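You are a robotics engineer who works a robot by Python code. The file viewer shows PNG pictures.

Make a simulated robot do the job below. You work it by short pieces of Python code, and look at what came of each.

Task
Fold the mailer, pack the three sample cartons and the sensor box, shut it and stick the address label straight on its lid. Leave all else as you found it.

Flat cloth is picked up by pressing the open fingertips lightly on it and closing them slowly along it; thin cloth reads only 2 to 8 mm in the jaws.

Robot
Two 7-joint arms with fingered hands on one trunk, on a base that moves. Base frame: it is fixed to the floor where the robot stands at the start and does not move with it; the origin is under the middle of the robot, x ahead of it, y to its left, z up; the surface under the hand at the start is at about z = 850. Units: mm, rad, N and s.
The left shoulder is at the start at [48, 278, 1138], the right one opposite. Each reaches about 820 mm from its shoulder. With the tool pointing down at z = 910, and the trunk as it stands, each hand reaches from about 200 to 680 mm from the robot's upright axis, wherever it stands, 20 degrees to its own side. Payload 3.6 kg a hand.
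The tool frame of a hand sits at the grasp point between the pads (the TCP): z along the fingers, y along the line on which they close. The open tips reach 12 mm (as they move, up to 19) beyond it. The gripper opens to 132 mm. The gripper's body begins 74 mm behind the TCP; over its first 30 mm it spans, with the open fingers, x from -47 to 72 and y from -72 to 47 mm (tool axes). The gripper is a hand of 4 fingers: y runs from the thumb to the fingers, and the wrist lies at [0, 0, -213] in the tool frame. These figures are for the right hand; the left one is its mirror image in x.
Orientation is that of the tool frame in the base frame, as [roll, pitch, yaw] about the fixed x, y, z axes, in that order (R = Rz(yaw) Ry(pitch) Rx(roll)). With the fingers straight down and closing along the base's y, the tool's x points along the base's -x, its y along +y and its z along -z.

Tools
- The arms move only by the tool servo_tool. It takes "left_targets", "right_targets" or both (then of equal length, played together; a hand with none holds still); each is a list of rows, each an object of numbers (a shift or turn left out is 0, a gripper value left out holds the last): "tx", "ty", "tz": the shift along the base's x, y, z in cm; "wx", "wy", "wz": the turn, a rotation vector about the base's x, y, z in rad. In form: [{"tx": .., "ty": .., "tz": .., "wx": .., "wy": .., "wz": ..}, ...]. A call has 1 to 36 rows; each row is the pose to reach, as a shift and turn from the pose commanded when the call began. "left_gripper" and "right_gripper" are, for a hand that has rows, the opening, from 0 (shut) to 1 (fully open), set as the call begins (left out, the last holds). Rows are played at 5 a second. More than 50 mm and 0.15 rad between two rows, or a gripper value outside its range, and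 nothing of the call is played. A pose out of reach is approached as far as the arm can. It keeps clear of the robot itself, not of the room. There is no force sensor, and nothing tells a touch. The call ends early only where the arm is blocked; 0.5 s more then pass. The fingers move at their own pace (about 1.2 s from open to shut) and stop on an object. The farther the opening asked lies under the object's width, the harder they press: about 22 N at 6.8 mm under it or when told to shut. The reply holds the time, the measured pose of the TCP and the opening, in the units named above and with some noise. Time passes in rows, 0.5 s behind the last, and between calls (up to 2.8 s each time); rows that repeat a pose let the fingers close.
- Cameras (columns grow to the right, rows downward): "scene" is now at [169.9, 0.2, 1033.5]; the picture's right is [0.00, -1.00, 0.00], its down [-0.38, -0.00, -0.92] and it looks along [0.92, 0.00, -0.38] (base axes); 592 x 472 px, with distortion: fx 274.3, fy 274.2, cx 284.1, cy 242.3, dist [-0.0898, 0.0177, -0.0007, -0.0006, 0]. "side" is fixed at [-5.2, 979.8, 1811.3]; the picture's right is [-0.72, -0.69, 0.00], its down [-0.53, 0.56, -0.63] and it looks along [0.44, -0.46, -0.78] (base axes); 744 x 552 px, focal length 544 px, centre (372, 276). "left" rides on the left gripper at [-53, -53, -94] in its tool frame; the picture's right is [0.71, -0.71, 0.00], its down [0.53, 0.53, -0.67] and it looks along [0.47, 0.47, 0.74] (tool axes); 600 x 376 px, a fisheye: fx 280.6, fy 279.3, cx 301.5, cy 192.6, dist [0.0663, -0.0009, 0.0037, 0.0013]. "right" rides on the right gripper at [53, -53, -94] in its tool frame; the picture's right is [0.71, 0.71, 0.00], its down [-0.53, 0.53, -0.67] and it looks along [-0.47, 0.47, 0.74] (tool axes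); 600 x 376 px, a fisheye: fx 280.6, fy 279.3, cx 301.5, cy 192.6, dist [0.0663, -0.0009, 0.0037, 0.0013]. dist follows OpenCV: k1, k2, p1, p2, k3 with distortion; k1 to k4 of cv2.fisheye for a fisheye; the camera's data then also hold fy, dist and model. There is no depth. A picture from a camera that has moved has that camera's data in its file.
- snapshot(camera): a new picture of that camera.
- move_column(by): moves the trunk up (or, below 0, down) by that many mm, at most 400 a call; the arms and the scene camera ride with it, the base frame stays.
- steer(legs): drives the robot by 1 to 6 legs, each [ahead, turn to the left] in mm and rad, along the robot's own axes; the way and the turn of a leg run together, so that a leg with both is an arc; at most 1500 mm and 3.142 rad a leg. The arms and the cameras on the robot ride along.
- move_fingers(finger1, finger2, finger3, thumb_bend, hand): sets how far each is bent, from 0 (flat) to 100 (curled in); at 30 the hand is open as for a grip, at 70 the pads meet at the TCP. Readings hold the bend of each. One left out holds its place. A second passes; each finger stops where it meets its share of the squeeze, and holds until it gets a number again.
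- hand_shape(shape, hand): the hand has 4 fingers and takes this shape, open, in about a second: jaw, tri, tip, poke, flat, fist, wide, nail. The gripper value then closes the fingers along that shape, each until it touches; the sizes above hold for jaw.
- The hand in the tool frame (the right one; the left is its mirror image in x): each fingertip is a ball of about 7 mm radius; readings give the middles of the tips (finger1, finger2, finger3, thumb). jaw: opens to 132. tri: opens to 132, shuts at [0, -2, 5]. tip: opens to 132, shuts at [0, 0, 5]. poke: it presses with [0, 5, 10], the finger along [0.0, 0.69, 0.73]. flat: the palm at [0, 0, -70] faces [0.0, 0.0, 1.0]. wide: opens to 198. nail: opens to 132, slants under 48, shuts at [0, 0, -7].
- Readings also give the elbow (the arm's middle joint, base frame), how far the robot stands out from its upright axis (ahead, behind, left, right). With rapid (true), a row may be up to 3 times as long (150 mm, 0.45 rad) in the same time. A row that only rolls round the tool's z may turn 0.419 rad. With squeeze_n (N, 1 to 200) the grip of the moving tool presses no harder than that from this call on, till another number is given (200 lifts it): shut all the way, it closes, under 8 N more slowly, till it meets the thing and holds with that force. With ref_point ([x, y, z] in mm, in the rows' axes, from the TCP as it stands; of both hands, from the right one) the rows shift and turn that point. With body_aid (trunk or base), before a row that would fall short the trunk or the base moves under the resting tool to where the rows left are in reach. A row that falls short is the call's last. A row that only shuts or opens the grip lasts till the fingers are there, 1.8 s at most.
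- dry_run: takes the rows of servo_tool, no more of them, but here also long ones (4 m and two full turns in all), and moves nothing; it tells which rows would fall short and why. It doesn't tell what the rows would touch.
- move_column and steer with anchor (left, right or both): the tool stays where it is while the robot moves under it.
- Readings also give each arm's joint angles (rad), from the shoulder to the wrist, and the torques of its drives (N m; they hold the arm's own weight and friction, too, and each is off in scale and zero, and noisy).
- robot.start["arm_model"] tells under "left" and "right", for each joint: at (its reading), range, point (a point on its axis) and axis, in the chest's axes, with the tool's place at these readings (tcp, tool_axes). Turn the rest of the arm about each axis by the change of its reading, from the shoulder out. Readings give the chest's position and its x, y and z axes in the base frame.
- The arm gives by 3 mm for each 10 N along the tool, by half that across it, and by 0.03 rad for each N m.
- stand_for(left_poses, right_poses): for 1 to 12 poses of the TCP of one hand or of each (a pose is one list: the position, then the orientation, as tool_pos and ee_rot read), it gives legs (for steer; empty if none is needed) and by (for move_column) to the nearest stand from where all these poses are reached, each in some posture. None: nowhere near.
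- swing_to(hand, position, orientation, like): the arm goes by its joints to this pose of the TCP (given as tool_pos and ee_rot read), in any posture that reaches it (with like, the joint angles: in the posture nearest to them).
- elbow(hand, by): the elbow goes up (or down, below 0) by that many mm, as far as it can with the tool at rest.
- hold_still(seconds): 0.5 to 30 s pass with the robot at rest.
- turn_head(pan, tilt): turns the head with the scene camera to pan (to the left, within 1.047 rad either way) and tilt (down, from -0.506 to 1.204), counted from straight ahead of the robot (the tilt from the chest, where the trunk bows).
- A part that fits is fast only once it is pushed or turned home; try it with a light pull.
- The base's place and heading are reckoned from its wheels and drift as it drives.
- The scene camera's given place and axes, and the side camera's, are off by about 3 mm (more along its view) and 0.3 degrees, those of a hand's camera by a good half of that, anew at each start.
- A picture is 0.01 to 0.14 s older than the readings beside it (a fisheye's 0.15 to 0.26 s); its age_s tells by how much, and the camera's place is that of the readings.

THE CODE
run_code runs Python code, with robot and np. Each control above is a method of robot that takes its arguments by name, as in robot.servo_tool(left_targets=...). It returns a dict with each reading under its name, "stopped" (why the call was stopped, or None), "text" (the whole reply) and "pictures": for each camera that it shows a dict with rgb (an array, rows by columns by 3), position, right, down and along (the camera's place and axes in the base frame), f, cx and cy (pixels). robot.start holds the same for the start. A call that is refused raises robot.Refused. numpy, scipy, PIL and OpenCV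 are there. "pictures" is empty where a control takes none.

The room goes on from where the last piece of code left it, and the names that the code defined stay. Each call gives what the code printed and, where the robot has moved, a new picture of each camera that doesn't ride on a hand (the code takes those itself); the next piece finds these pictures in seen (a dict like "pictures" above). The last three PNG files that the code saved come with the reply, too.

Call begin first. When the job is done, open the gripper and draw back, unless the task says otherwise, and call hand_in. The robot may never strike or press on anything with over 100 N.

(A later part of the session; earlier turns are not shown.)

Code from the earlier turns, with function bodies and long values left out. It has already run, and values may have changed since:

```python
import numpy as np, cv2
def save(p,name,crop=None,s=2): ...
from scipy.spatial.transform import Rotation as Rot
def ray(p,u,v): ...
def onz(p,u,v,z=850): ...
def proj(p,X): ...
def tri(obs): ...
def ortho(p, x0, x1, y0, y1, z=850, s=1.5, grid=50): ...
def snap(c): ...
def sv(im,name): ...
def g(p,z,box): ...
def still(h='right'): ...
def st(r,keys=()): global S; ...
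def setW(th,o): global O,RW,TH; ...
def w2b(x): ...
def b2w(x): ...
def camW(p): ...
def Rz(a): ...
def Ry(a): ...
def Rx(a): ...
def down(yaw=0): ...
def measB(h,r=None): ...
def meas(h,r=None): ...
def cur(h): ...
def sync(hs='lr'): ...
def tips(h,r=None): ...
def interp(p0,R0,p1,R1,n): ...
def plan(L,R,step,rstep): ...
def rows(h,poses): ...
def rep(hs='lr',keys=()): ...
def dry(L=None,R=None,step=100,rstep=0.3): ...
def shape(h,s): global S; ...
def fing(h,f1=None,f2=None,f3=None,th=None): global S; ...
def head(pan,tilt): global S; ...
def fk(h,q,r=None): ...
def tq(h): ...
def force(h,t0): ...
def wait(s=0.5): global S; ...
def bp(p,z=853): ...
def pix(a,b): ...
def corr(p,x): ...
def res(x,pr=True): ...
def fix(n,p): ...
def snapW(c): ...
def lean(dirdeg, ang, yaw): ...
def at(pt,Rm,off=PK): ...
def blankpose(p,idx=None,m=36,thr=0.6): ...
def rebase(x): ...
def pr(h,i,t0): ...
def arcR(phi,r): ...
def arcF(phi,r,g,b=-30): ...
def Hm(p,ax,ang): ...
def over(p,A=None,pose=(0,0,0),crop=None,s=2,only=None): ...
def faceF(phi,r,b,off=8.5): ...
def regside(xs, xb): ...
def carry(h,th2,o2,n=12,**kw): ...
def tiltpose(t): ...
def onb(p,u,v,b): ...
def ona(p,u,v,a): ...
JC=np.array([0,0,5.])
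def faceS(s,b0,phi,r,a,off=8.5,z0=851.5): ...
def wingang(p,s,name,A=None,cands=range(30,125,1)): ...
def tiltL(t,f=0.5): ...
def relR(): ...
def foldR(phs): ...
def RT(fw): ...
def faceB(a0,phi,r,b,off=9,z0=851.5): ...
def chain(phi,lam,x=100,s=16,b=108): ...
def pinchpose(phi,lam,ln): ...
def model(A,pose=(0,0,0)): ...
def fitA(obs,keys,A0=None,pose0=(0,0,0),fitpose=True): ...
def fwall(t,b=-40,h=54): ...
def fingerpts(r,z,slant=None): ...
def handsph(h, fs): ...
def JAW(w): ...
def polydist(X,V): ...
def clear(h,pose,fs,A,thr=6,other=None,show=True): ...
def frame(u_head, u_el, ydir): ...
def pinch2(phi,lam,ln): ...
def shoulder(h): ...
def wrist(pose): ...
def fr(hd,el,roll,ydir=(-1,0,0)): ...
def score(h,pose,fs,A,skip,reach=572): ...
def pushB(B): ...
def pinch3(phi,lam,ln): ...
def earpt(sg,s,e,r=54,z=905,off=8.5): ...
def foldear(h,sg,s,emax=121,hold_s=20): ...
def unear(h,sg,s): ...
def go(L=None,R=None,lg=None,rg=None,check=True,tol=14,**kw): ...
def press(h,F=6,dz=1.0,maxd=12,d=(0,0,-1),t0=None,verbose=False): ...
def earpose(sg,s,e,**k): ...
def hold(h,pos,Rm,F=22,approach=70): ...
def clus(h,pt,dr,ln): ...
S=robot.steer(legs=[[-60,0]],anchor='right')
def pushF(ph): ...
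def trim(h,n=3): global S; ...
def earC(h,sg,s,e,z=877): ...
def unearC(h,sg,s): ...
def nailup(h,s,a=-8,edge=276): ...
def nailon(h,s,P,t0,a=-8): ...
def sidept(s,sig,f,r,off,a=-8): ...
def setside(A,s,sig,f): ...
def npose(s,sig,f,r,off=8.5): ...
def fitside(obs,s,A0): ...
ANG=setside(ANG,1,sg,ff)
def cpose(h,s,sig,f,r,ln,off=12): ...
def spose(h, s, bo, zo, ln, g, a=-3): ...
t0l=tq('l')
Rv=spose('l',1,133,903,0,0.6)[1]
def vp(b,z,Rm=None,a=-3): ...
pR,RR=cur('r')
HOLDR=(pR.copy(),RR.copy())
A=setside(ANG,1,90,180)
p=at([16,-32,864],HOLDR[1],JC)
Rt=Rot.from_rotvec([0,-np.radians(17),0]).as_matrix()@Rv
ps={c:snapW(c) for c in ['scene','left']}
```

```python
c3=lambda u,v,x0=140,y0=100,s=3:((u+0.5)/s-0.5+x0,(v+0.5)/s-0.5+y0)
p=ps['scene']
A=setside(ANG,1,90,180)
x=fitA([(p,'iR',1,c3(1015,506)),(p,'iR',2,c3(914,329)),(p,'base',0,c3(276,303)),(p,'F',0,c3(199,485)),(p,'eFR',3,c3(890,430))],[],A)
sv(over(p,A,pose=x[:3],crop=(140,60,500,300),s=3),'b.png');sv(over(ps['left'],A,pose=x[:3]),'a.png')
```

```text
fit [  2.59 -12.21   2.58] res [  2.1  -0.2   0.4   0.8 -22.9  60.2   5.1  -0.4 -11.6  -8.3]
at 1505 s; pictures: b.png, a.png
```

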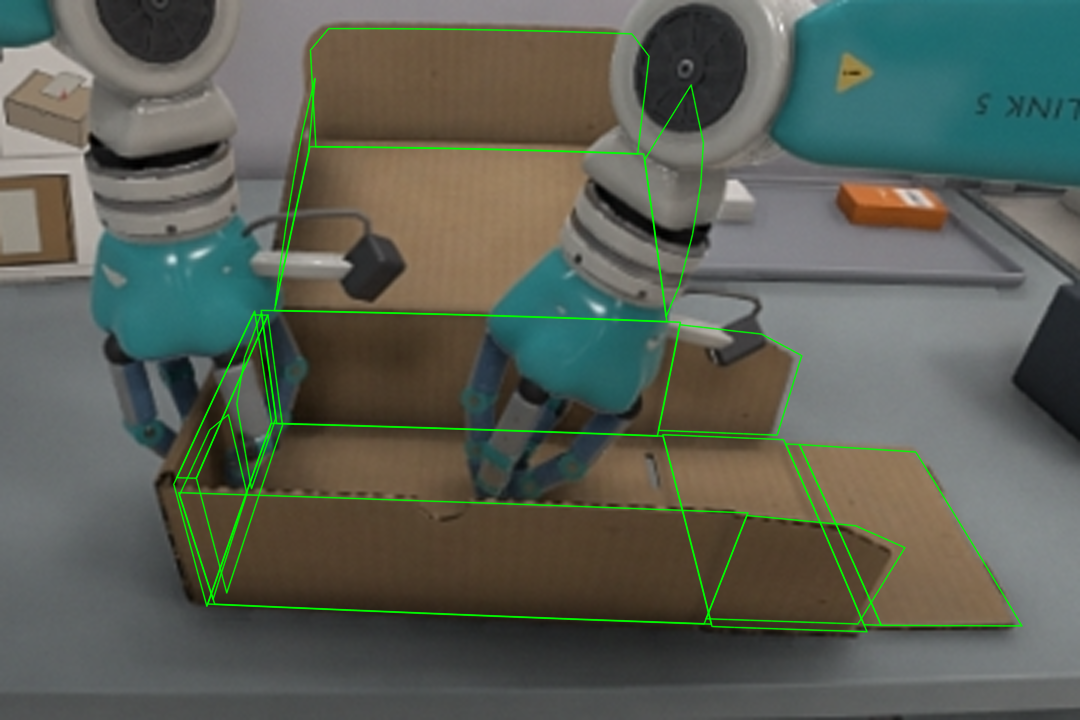

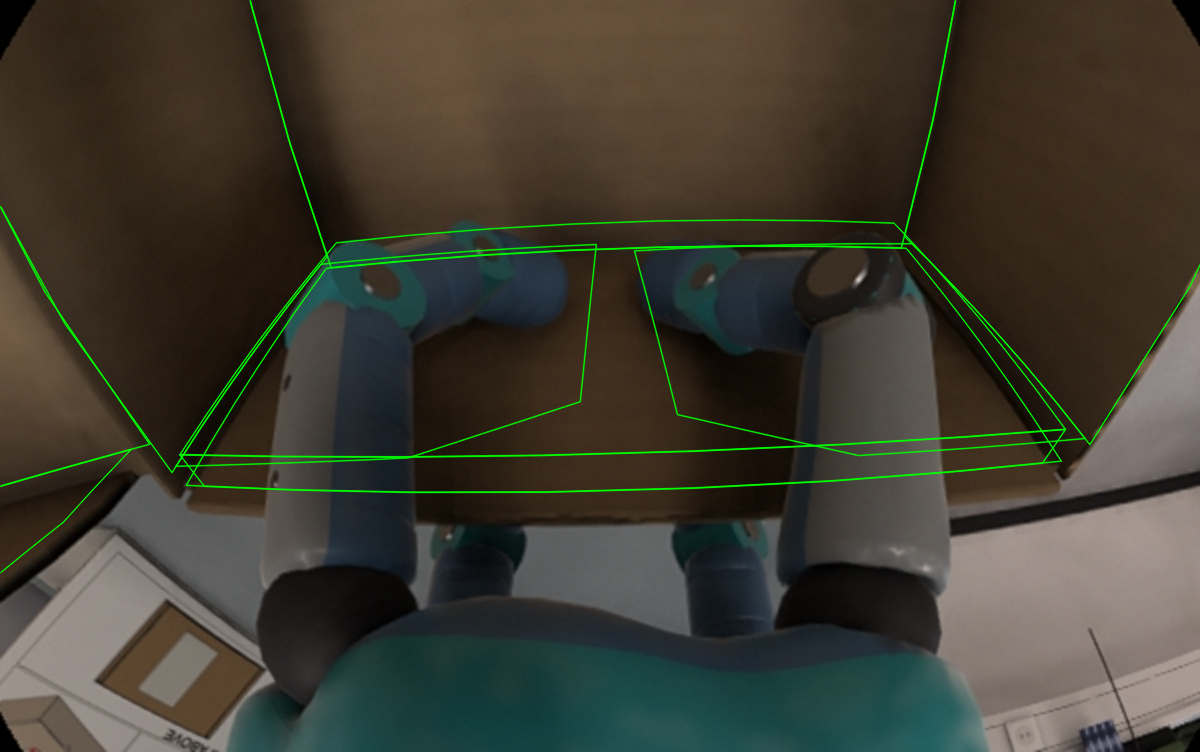

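```python
x=fitA([(p,'iR',1,c3(1015,506)),(p,'iR',2,c3(914,329)),(p,'F',0,c3(197,484)),(p,'eFR',2,c3(890,430)),(p,'F',1,c3(163,370)),(p,'lid',1,c3(303,26))],['F','lid'],A)
A2=dict(A);A2['F']=x[3];A2['lid']=x[4]
sv(over(p,A2,pose=x[:3],crop=(140,60,500,300),s=3),'b.png');sv(over(ps['left'],A2,pose=x[:3]),'a.png')
```

```text
fit [  1.46  -6.41   2.19  85.52 -69.93] res [-1.1  1.1 -1.9  1.6  1.5 -0.2  0.4 -0.3  0.2  0.2 -0.1  0. ]
at 1505 s; pictures: b.png, a.png
```

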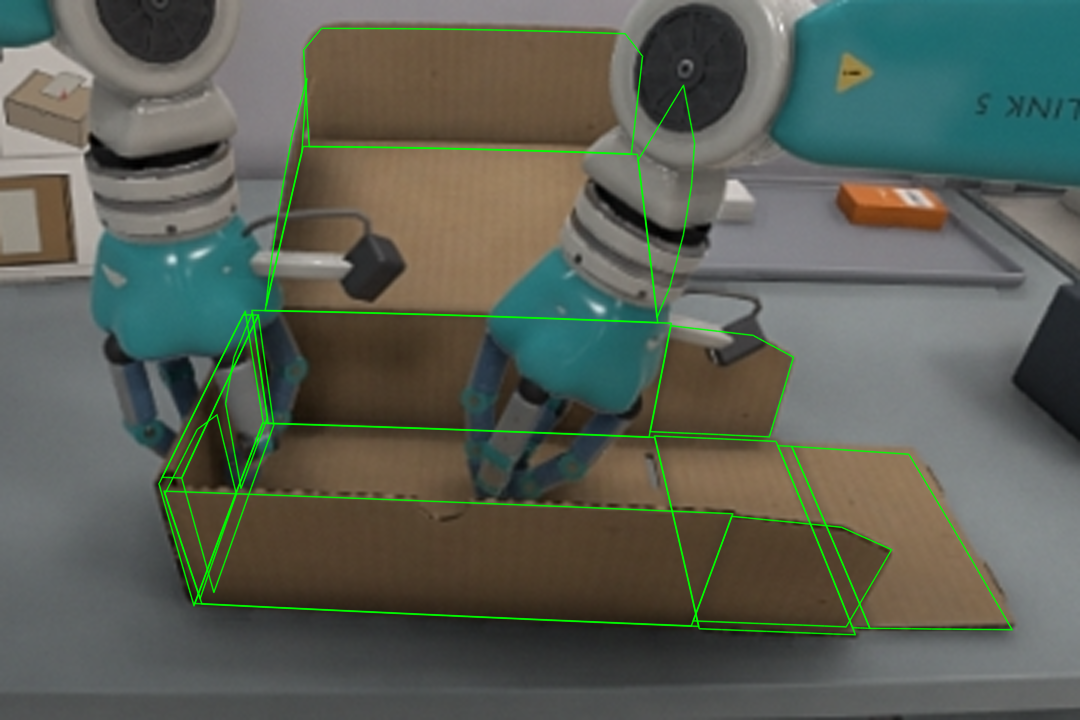

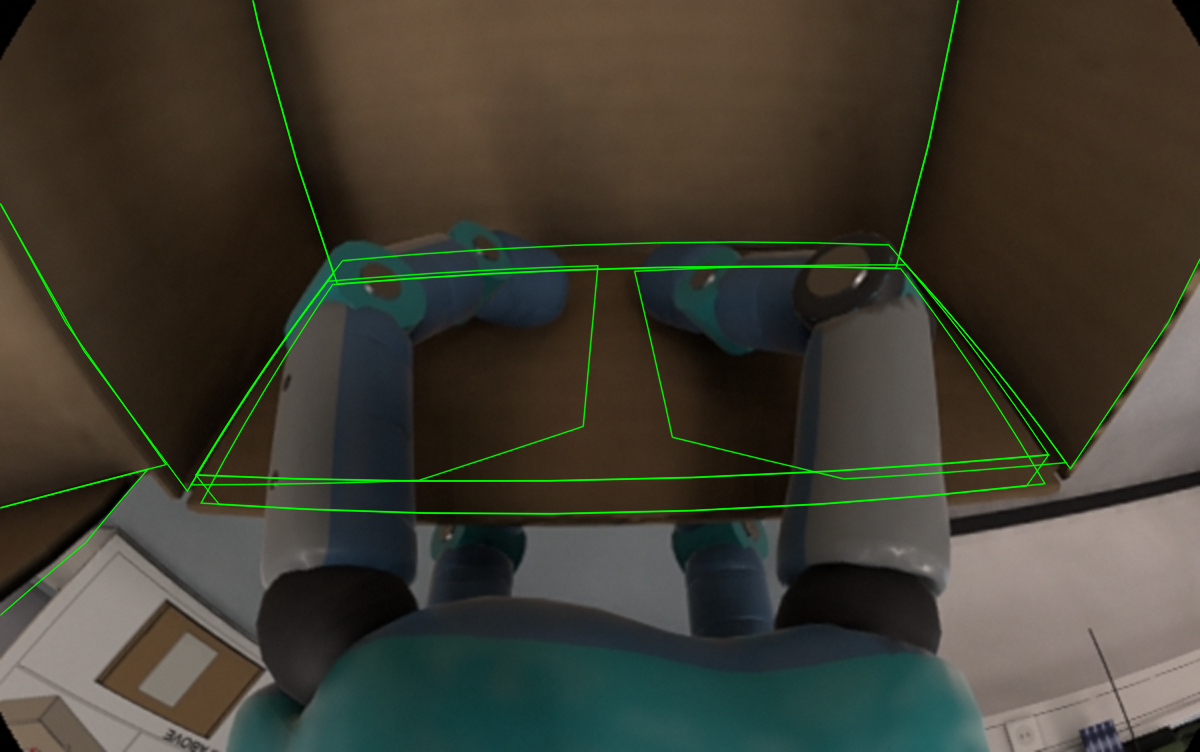

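```python
rebase([1.3,-5.8,2.1]);ANG['F']=85.5
print(cur('l'),tips('l'))
go(L=vp(116.5,879,a=5),lg=0.25,quiet=True,hold=2)
go(L=vp(116.5,876,Rt,a=18),step=5,rstep=0.06,quiet=True);t0l=tq('l');print(tips('l'))
go(L=vp(116.5,876,Rt,a=18),lg=0,quiet=True,hold=5);print(tips('l'),force('l',t0l))
for z in range(874,857,-2):
    go(L=vp(116.5,z,Rt,a=18),quiet=True);f=force('l',t0l);print(z,meas('l')[0],f,tips('l')[:,2])
    if f[2]>25: break
ps={c:snapW(c) for c in ['scene','left','right']}
save(ps['scene'],'b.png',crop=(150,130,270,280),s=7);save(ps['left'],'a.png',s=2);save(ps['right'],'c.png',crop=(200,180,400,330),s=5)
```

```text
(array([  0.2 , 122.88, 884.  ]), array([[-0.68,  0.73, -0.  ],
       [ 0.73,  0.68, -0.  ],
       [ 0.  ,  0.  , -1.  ]])) [[ 16.06 109.17 882.02]
 [  8.06 126.86 881.43]
 [  0.35 126.93 881.2 ]
 [-10.88 109.64 882.61]]
[[ 30.95 106.2  881.98]
 [ 21.39 125.   879.34]
 [ 12.42 124.5  876.  ]
 [  3.93 106.73 875.09]]
[[ 30.32 105.78 881.81]
 [ 21.4  124.89 879.65]
 [ 12.44 124.41 876.3 ]
 [  6.23 107.95 874.5 ]] [0.05 0.02 0.66]
874 [ 16.4  119.69 880.4 ] [-0.47  0.87  3.81] [881.75 879.56 876.19 874.38]
872 [ 16.4  119.69 880.3 ] [0.47 1.15 7.36] [881.65 879.47 876.09 874.26]
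870 [ 16.5  119.68 880.2 ] [-2.18  2.34 12.56] [881.55 879.38 875.99 874.15]
868 [ 16.4  119.79 880.1 ] [-2.71  2.02 17.54] [881.51 879.28 875.87 874.03]
866 [ 16.5  119.68 880.  ] [-4.36  4.43 22.59] [881.47 879.19 875.75 874.51]
864 [ 16.5  119.68 879.9 ] [-2.92  2.35 22.37] [881.39 879.11 875.65 874.37]
862 [ 16.5  119.68 879.7 ] [-4.94  5.26 27.52] [881.21 878.93 875.44 874.14]
at 1513 s; pictures: scene, side, b.png, a.png, c.png
```

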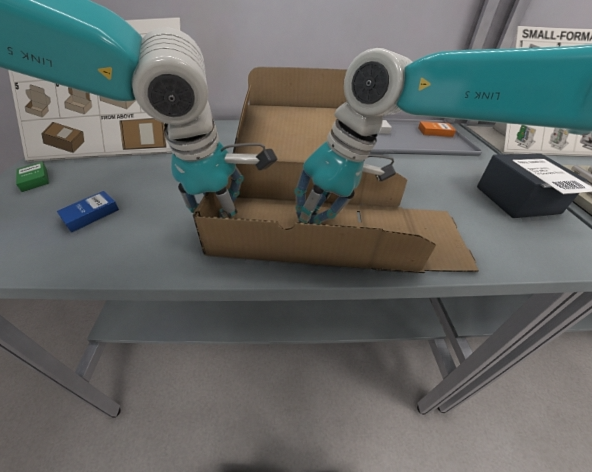

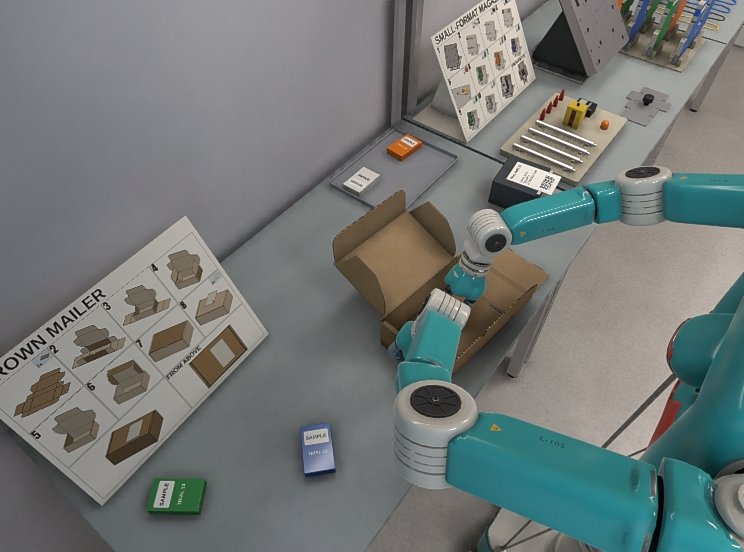

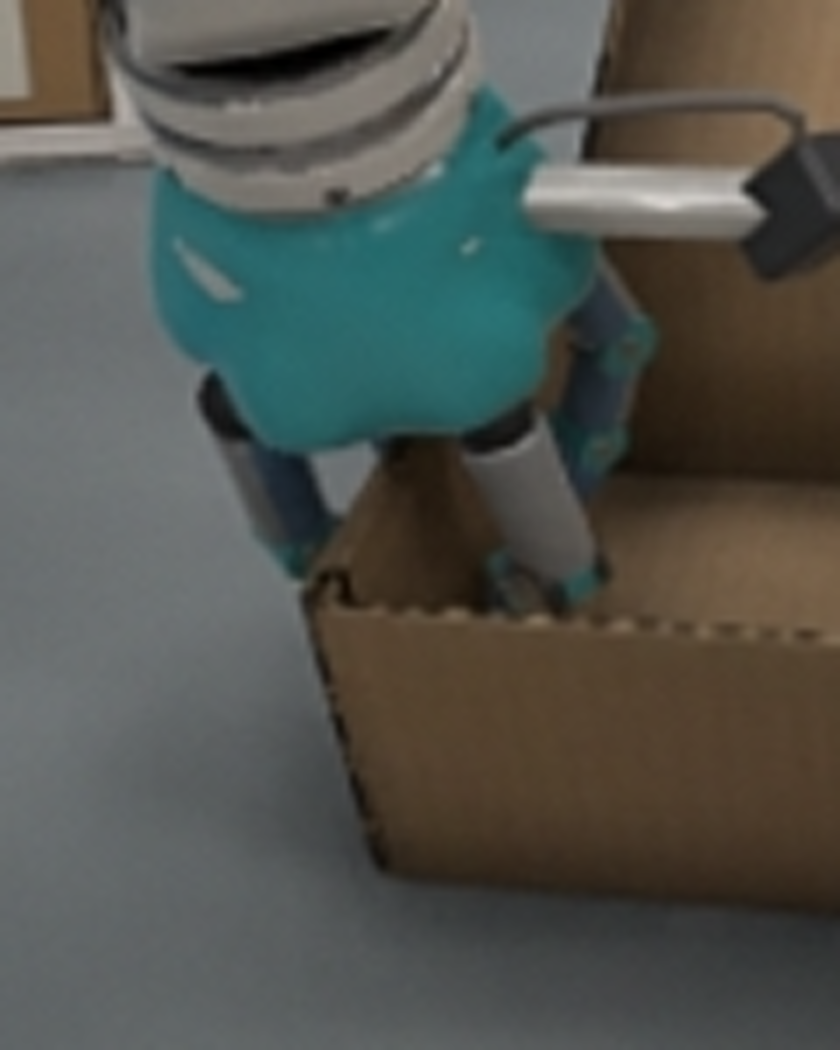

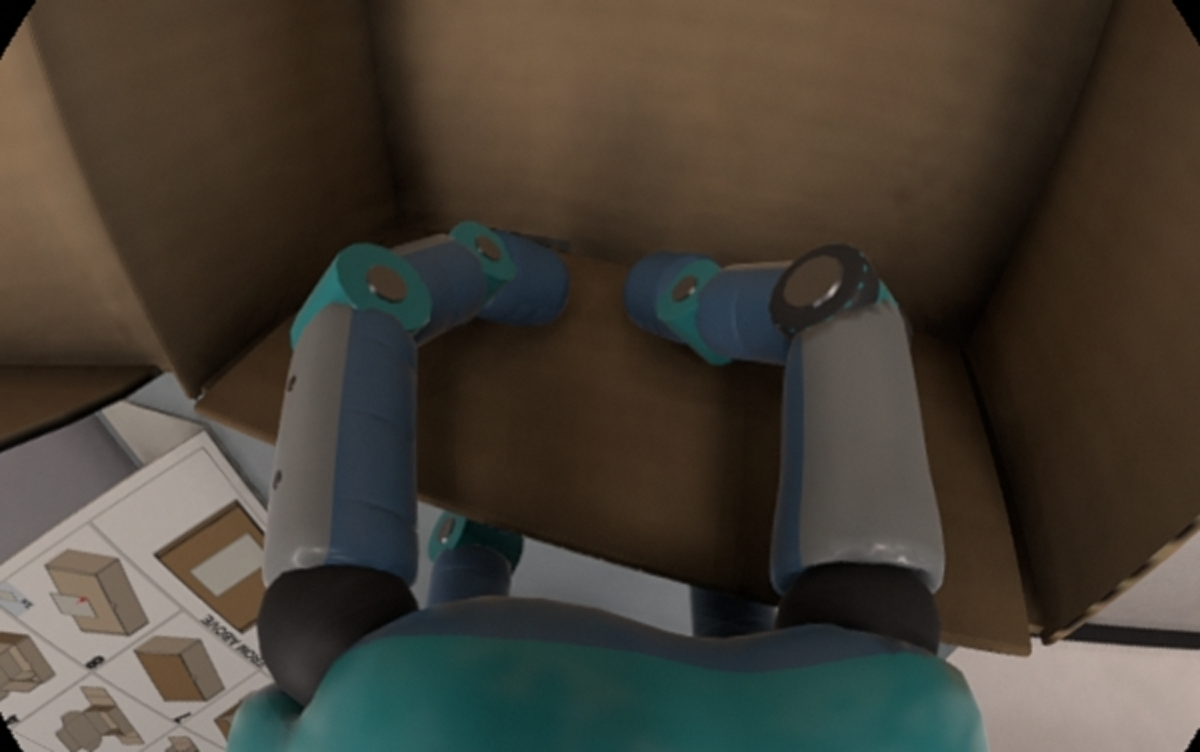

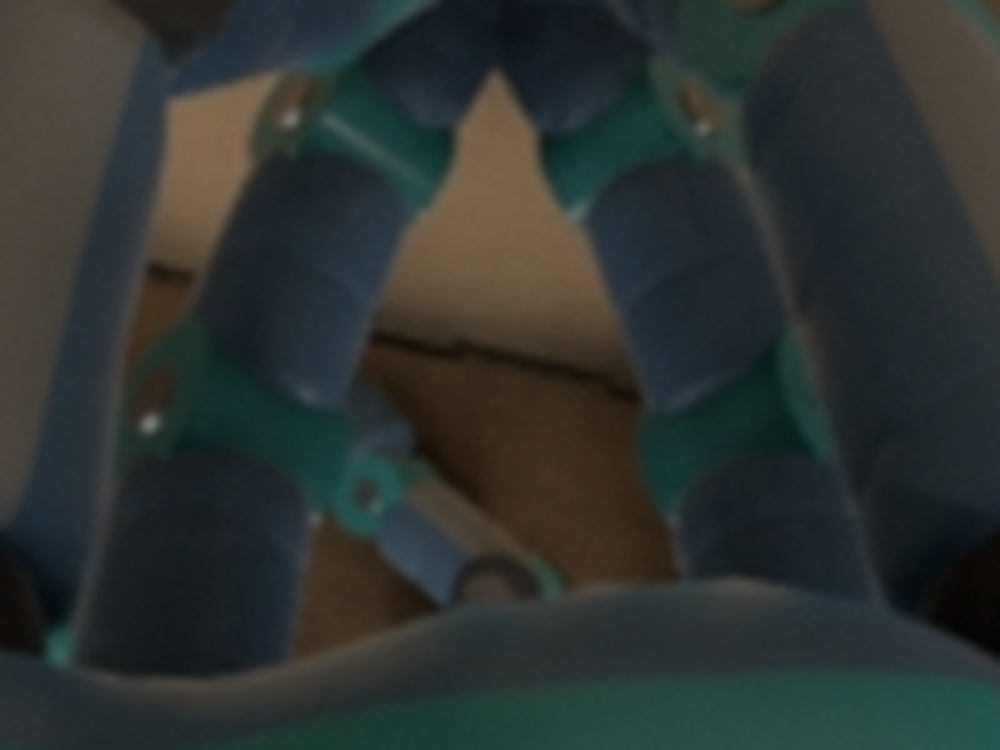

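```python
print(S['left_grip_width'],S['left_bend'])
go(L=vp(116.5,876,Rt,a=18),quiet=True)
go(L=vp(116.5,876,Rt,a=18),lg=0.42,quiet=True,hold=3);print(tips('l'),S['left_grip_width'],S['left_bend'],force('l',t0l))
ps={c:snapW(c) for c in ['scene','left']};p=ps['scene']
sv(over(p,A2,crop=(140,60,500,300),s=3),'b.png');sv(over(ps['left'],A2),'a.png')
```

```text
26.4 [64.0, 71.0, 71.0, 61.0]
[[ 44.46  91.14 884.21]
 [ 44.39 141.35 884.08]
 [ -3.16 141.02 869.57]
 [ -2.85  92.44 869.65]] 55.7 [53.0, 53.0, 53.0, 53.0] [ 7.09 -8.85 -0.97]
at 1516 s; pictures: scene, side, b.png, a.png
```

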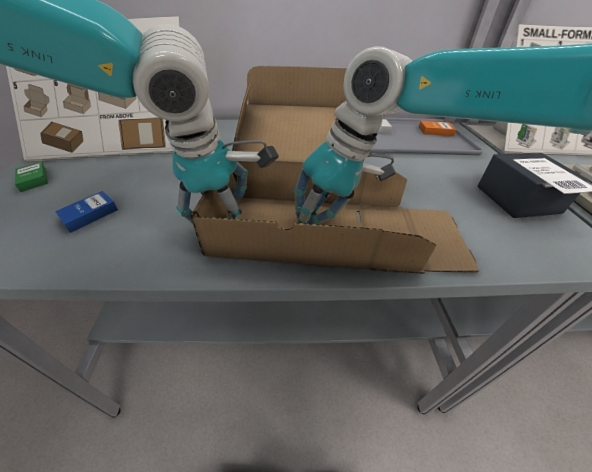

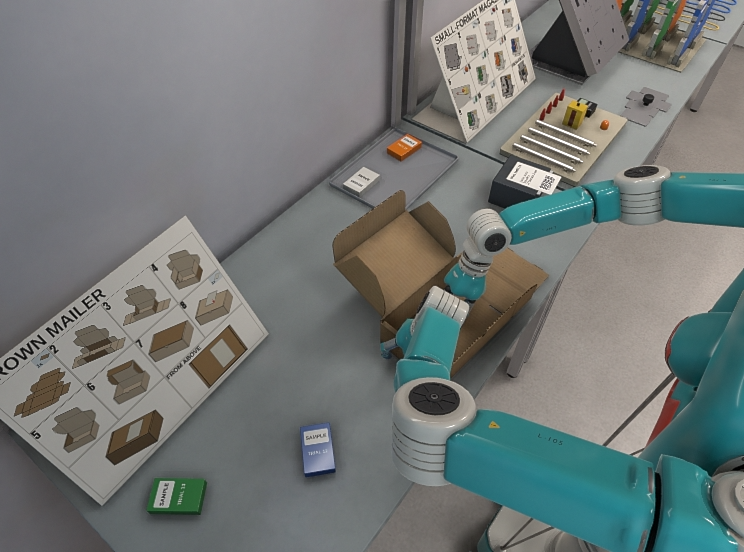

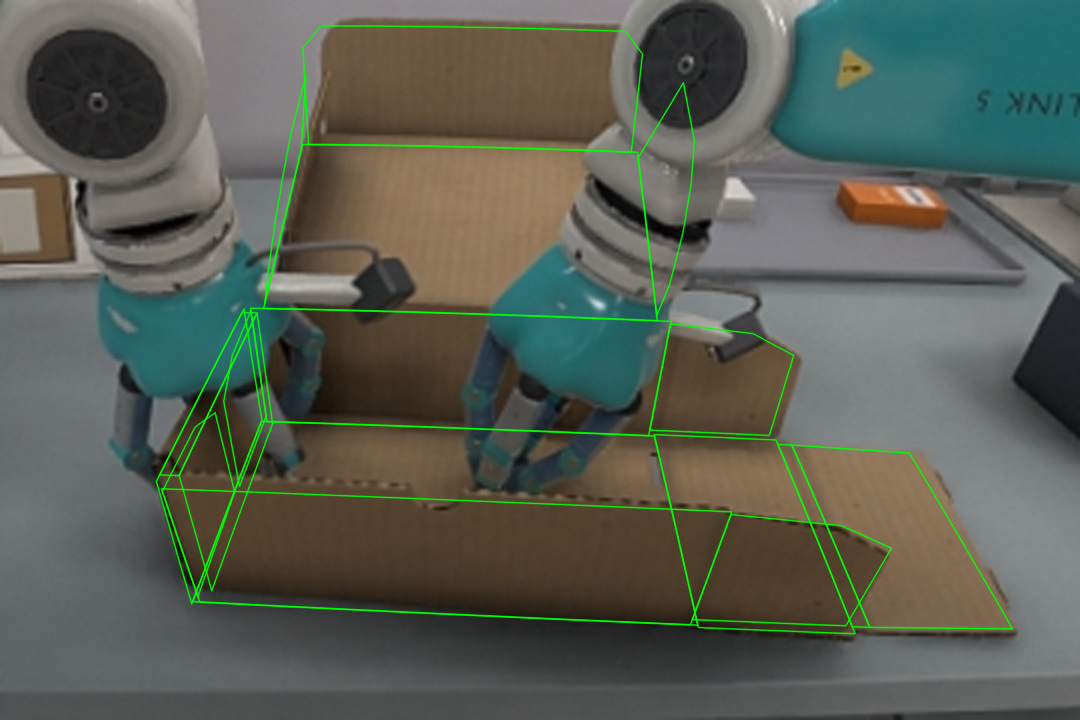

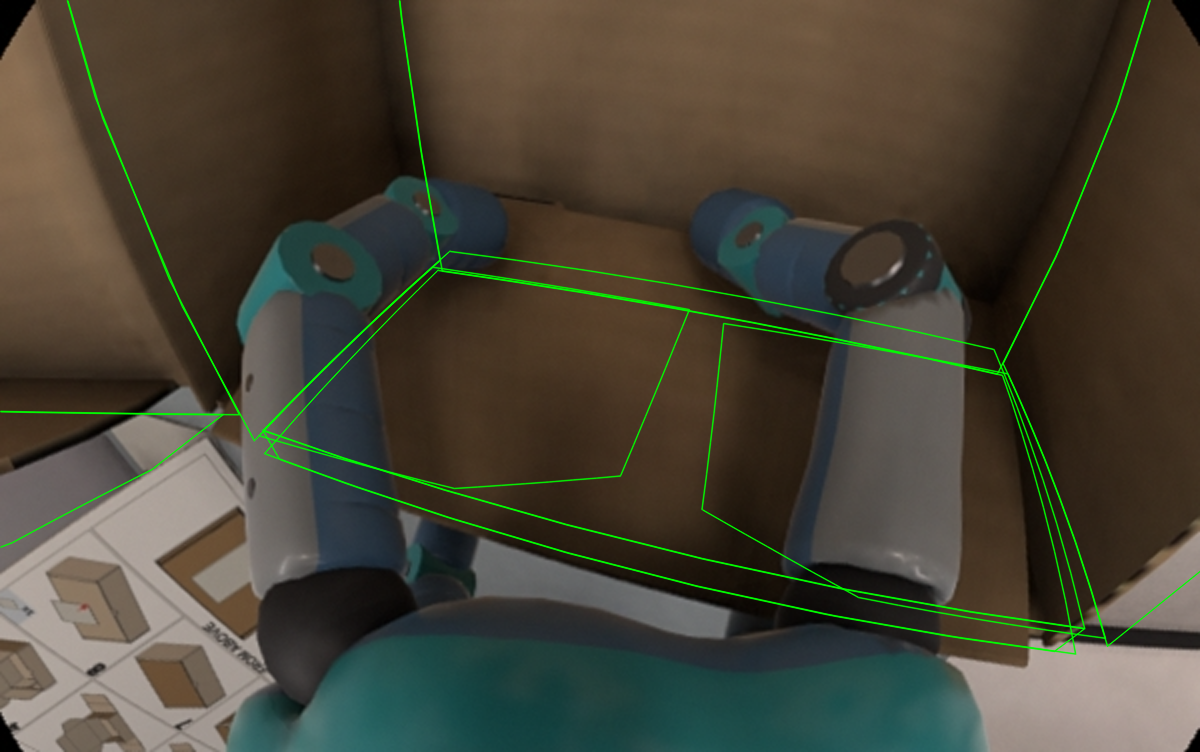

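```python
c4=lambda u,v:c3(u,v,140,60,3)
x=fitA([(p,'iR',1,c4(1015,632)),(p,'iR',2,c4(918,451)),(p,'F',0,c4(196,588)),(p,'eFR',2,c4(890,552)),(p,'eBR',2,c4(801,358)),(p,'lid',1,c4(321,135))],['lid'],A2)
sv(over(p,A2,pose=x[:3],crop=(140,60,500,300),s=3),'b.png');sv(over(ps['left'],A2,pose=x[:3]),'a.png')
```

```text
fit [  5.12  -1.76  -1.98 -68.58] res [-0.3  1.  -0.   2.1  2.2 -0.1 -0.2 -0.8  0.1 -0.5 -1.1  0.1]
at 1516 s; pictures: b.png, a.png
```

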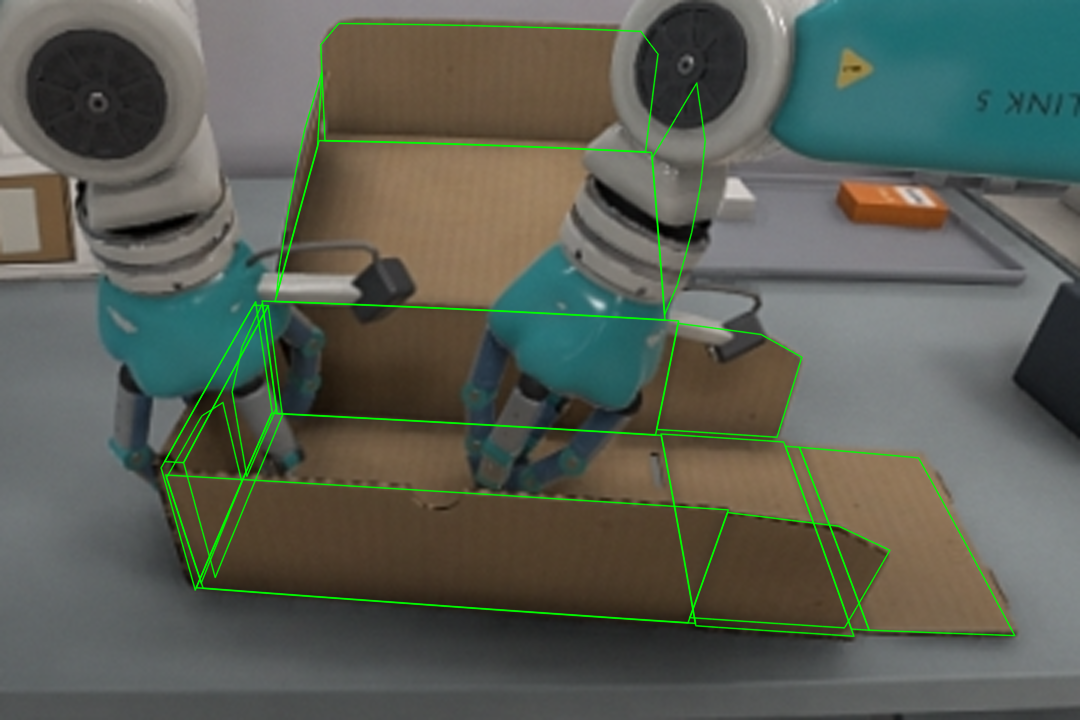

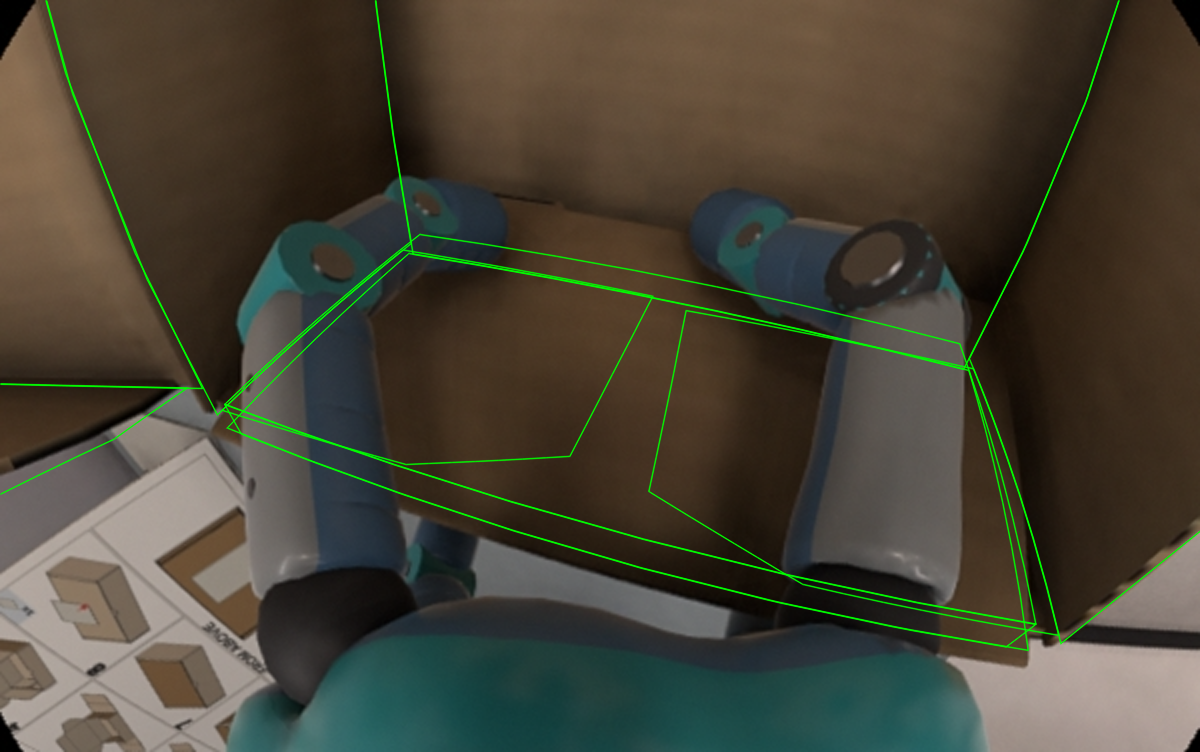

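```python
rebase([5.5,-0.8,-2.0])
go(L=vp(117,877,Rt,a=18),step=3,quiet=True)
go(L=vp(117,877,Rt,a=18),lg=0.28,quiet=True,hold=3,squeeze_n=8);t0l=tq('l');print(tips('l'),S['left_grip_width'],S['left_bend'])
for z in range(875,860,-2):
    go(L=vp(117,z,Rt,a=18),quiet=True);f=force('l',t0l);print(z,meas('l')[0],f,tips('l')[:,2])
    if f[2]>22 or tips('l')[:,2].min()<861: break
ps={c:snapW(c) for c in ['scene','left','right']}
save(ps['scene'],'b.png',crop=(150,130,270,280),s=7);save(ps['left'],'a.png',s=2);save(ps['right'],'c.png',crop=(200,180,400,330),s=5)
```

```text
[[ 32.11 107.32 881.59]
 [ 28.3  129.37 882.21]
 [ 10.7  129.39 876.68]
 [  4.88 102.93 874.66]] 37.5 [65.0, 68.0, 68.0, 58.0]
875 [ 19.01 117.77 880.  ] [-2.78  0.53  2.77] [881.14 880.87 869.42 869.73]
873 [ 17.2  118.26 877.6 ] [-3.55  0.34  3.02] [877.98 878.47 867.36 867.68]
871 [ 18.6  118.57 876.1 ] [-3.3  -0.07  1.44] [876.48 876.97 865.86 866.18]
869 [ 18.71 117.97 874.2 ] [-3.18  0.45  2.67] [874.58 875.07 863.96 864.28]
867 [ 18.52 116.47 872.  ] [-3.38  0.62  3.51] [872.41 872.93 861.74 861.62]
865 [ 18.61 117.37 871.2 ] [-4.51  0.55  5.18] [871.53 872.05 861.01 861.56]
863 [ 17.52 115.46 869.4 ] [-5.36  0.27  8.19] [869.83 870.14 859.11 859.68]
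at 1523 s; pictures: scene, side, b.png, a.png, c.png
```

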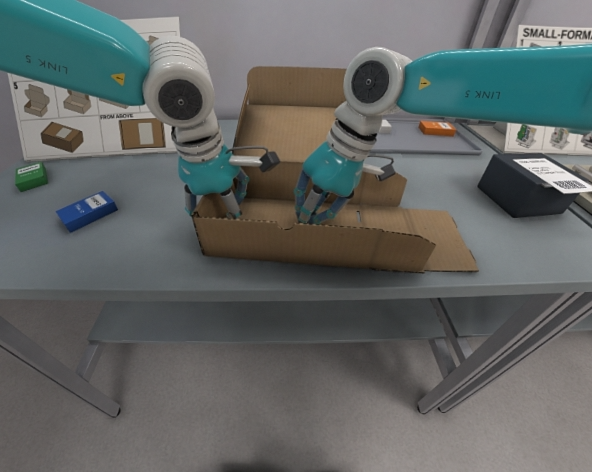

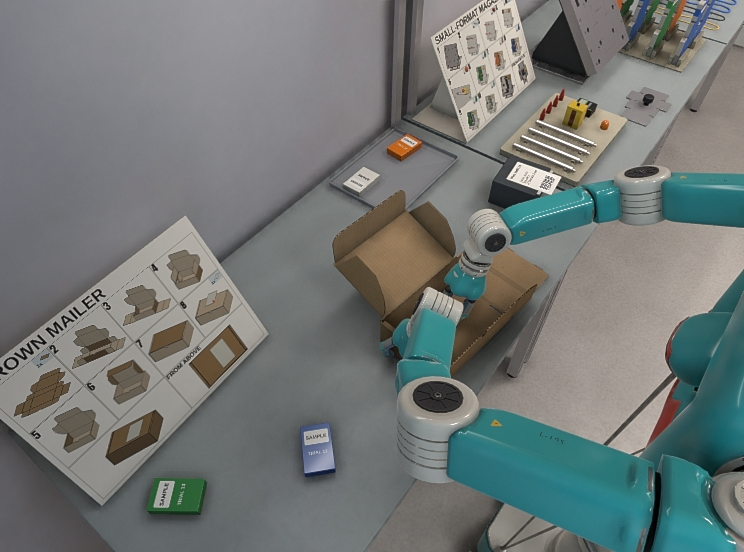

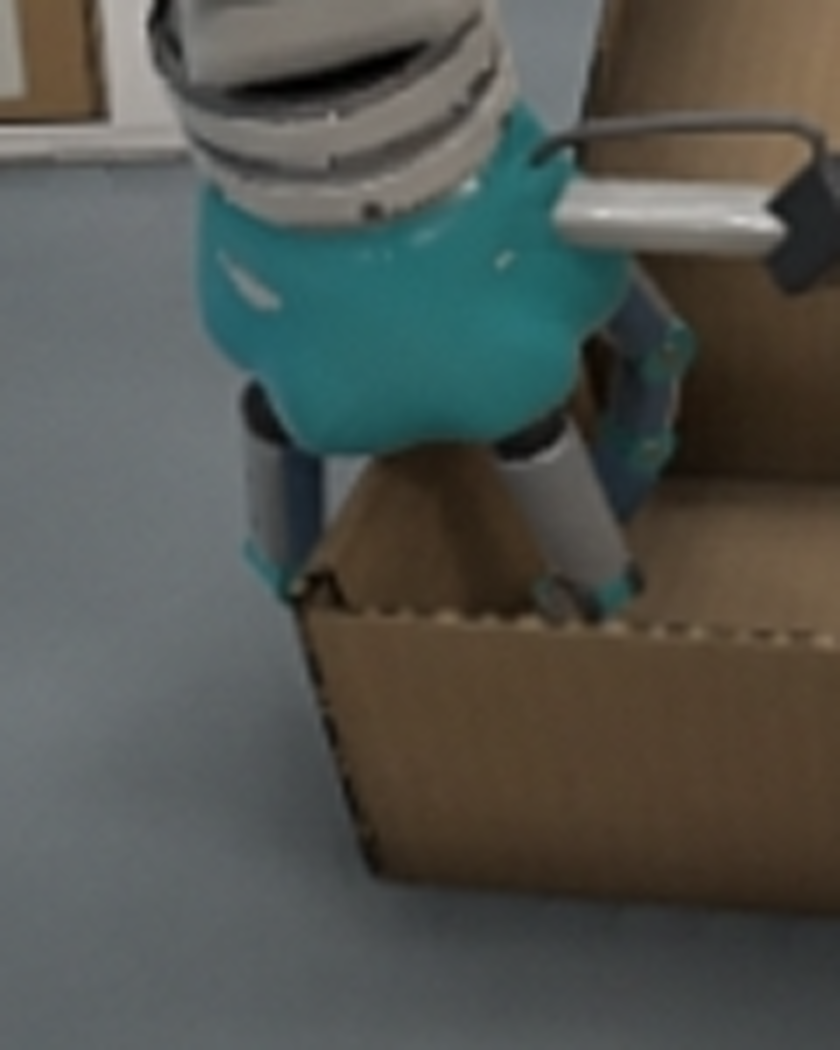

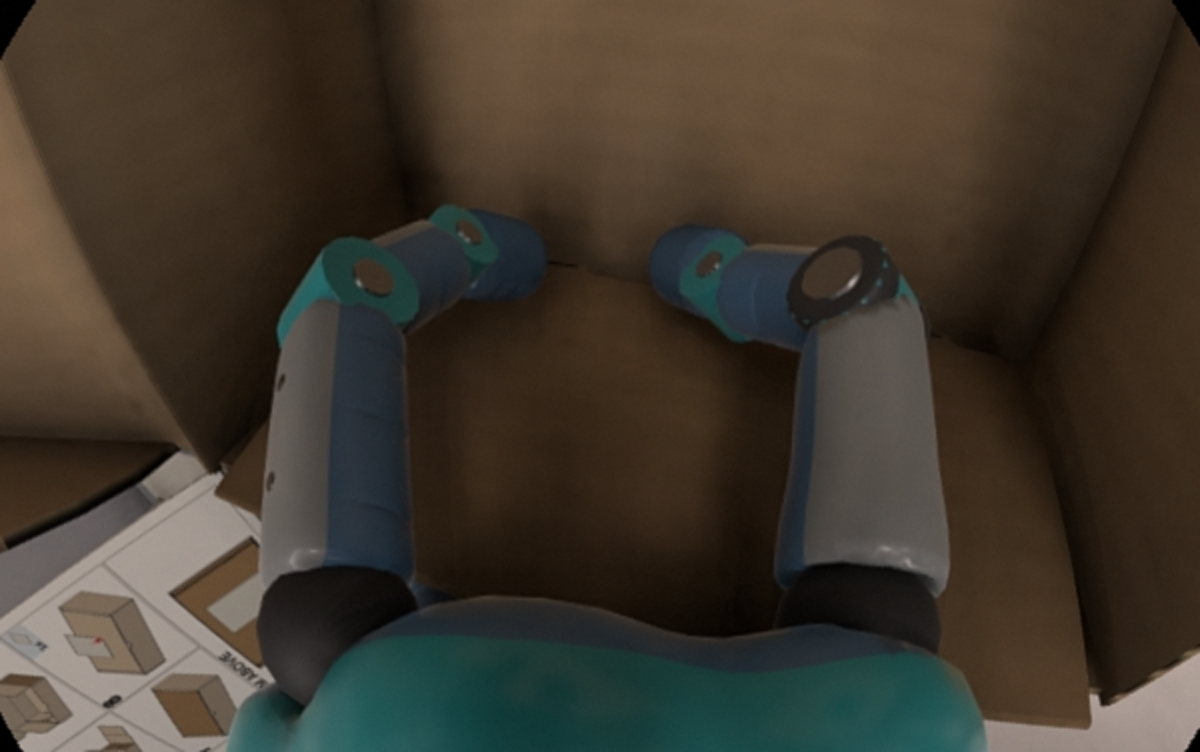

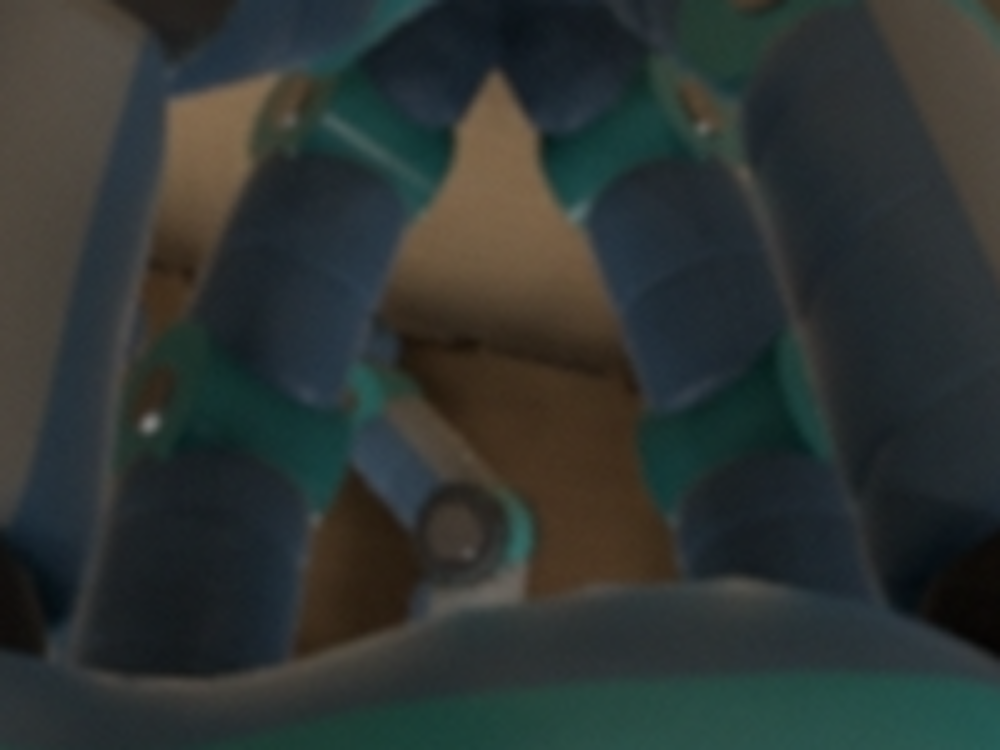

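```python
go(L=vp(118,863,Rt,a=18),lg=0,quiet=True,hold=5,squeeze_n=15);print(tips('l'),S['left_grip_width'],S['left_bend'],force('l',t0l),meas('l')[0])
ps={c:snapW(c) for c in ['scene','left','right']}
save(ps['scene'],'b.png',crop=(150,130,270,280),s=7);save(ps['left'],'a.png',s=2);save(ps['right'],'c.png',crop=(200,180,400,330),s=5)
```

```text
[[ 28.37 108.72 866.38]
 [ 24.67 127.3  866.02]
 [ 11.95 126.35 860.96]
 [  7.46 109.02 861.01]] 26.4 [66.0, 70.0, 70.0, 62.0] [-0.5   2.51 -1.15] [ 17.8  119.36 866.3 ]
at 1525 s; pictures: scene, side, b.png, a.png, c.png
```

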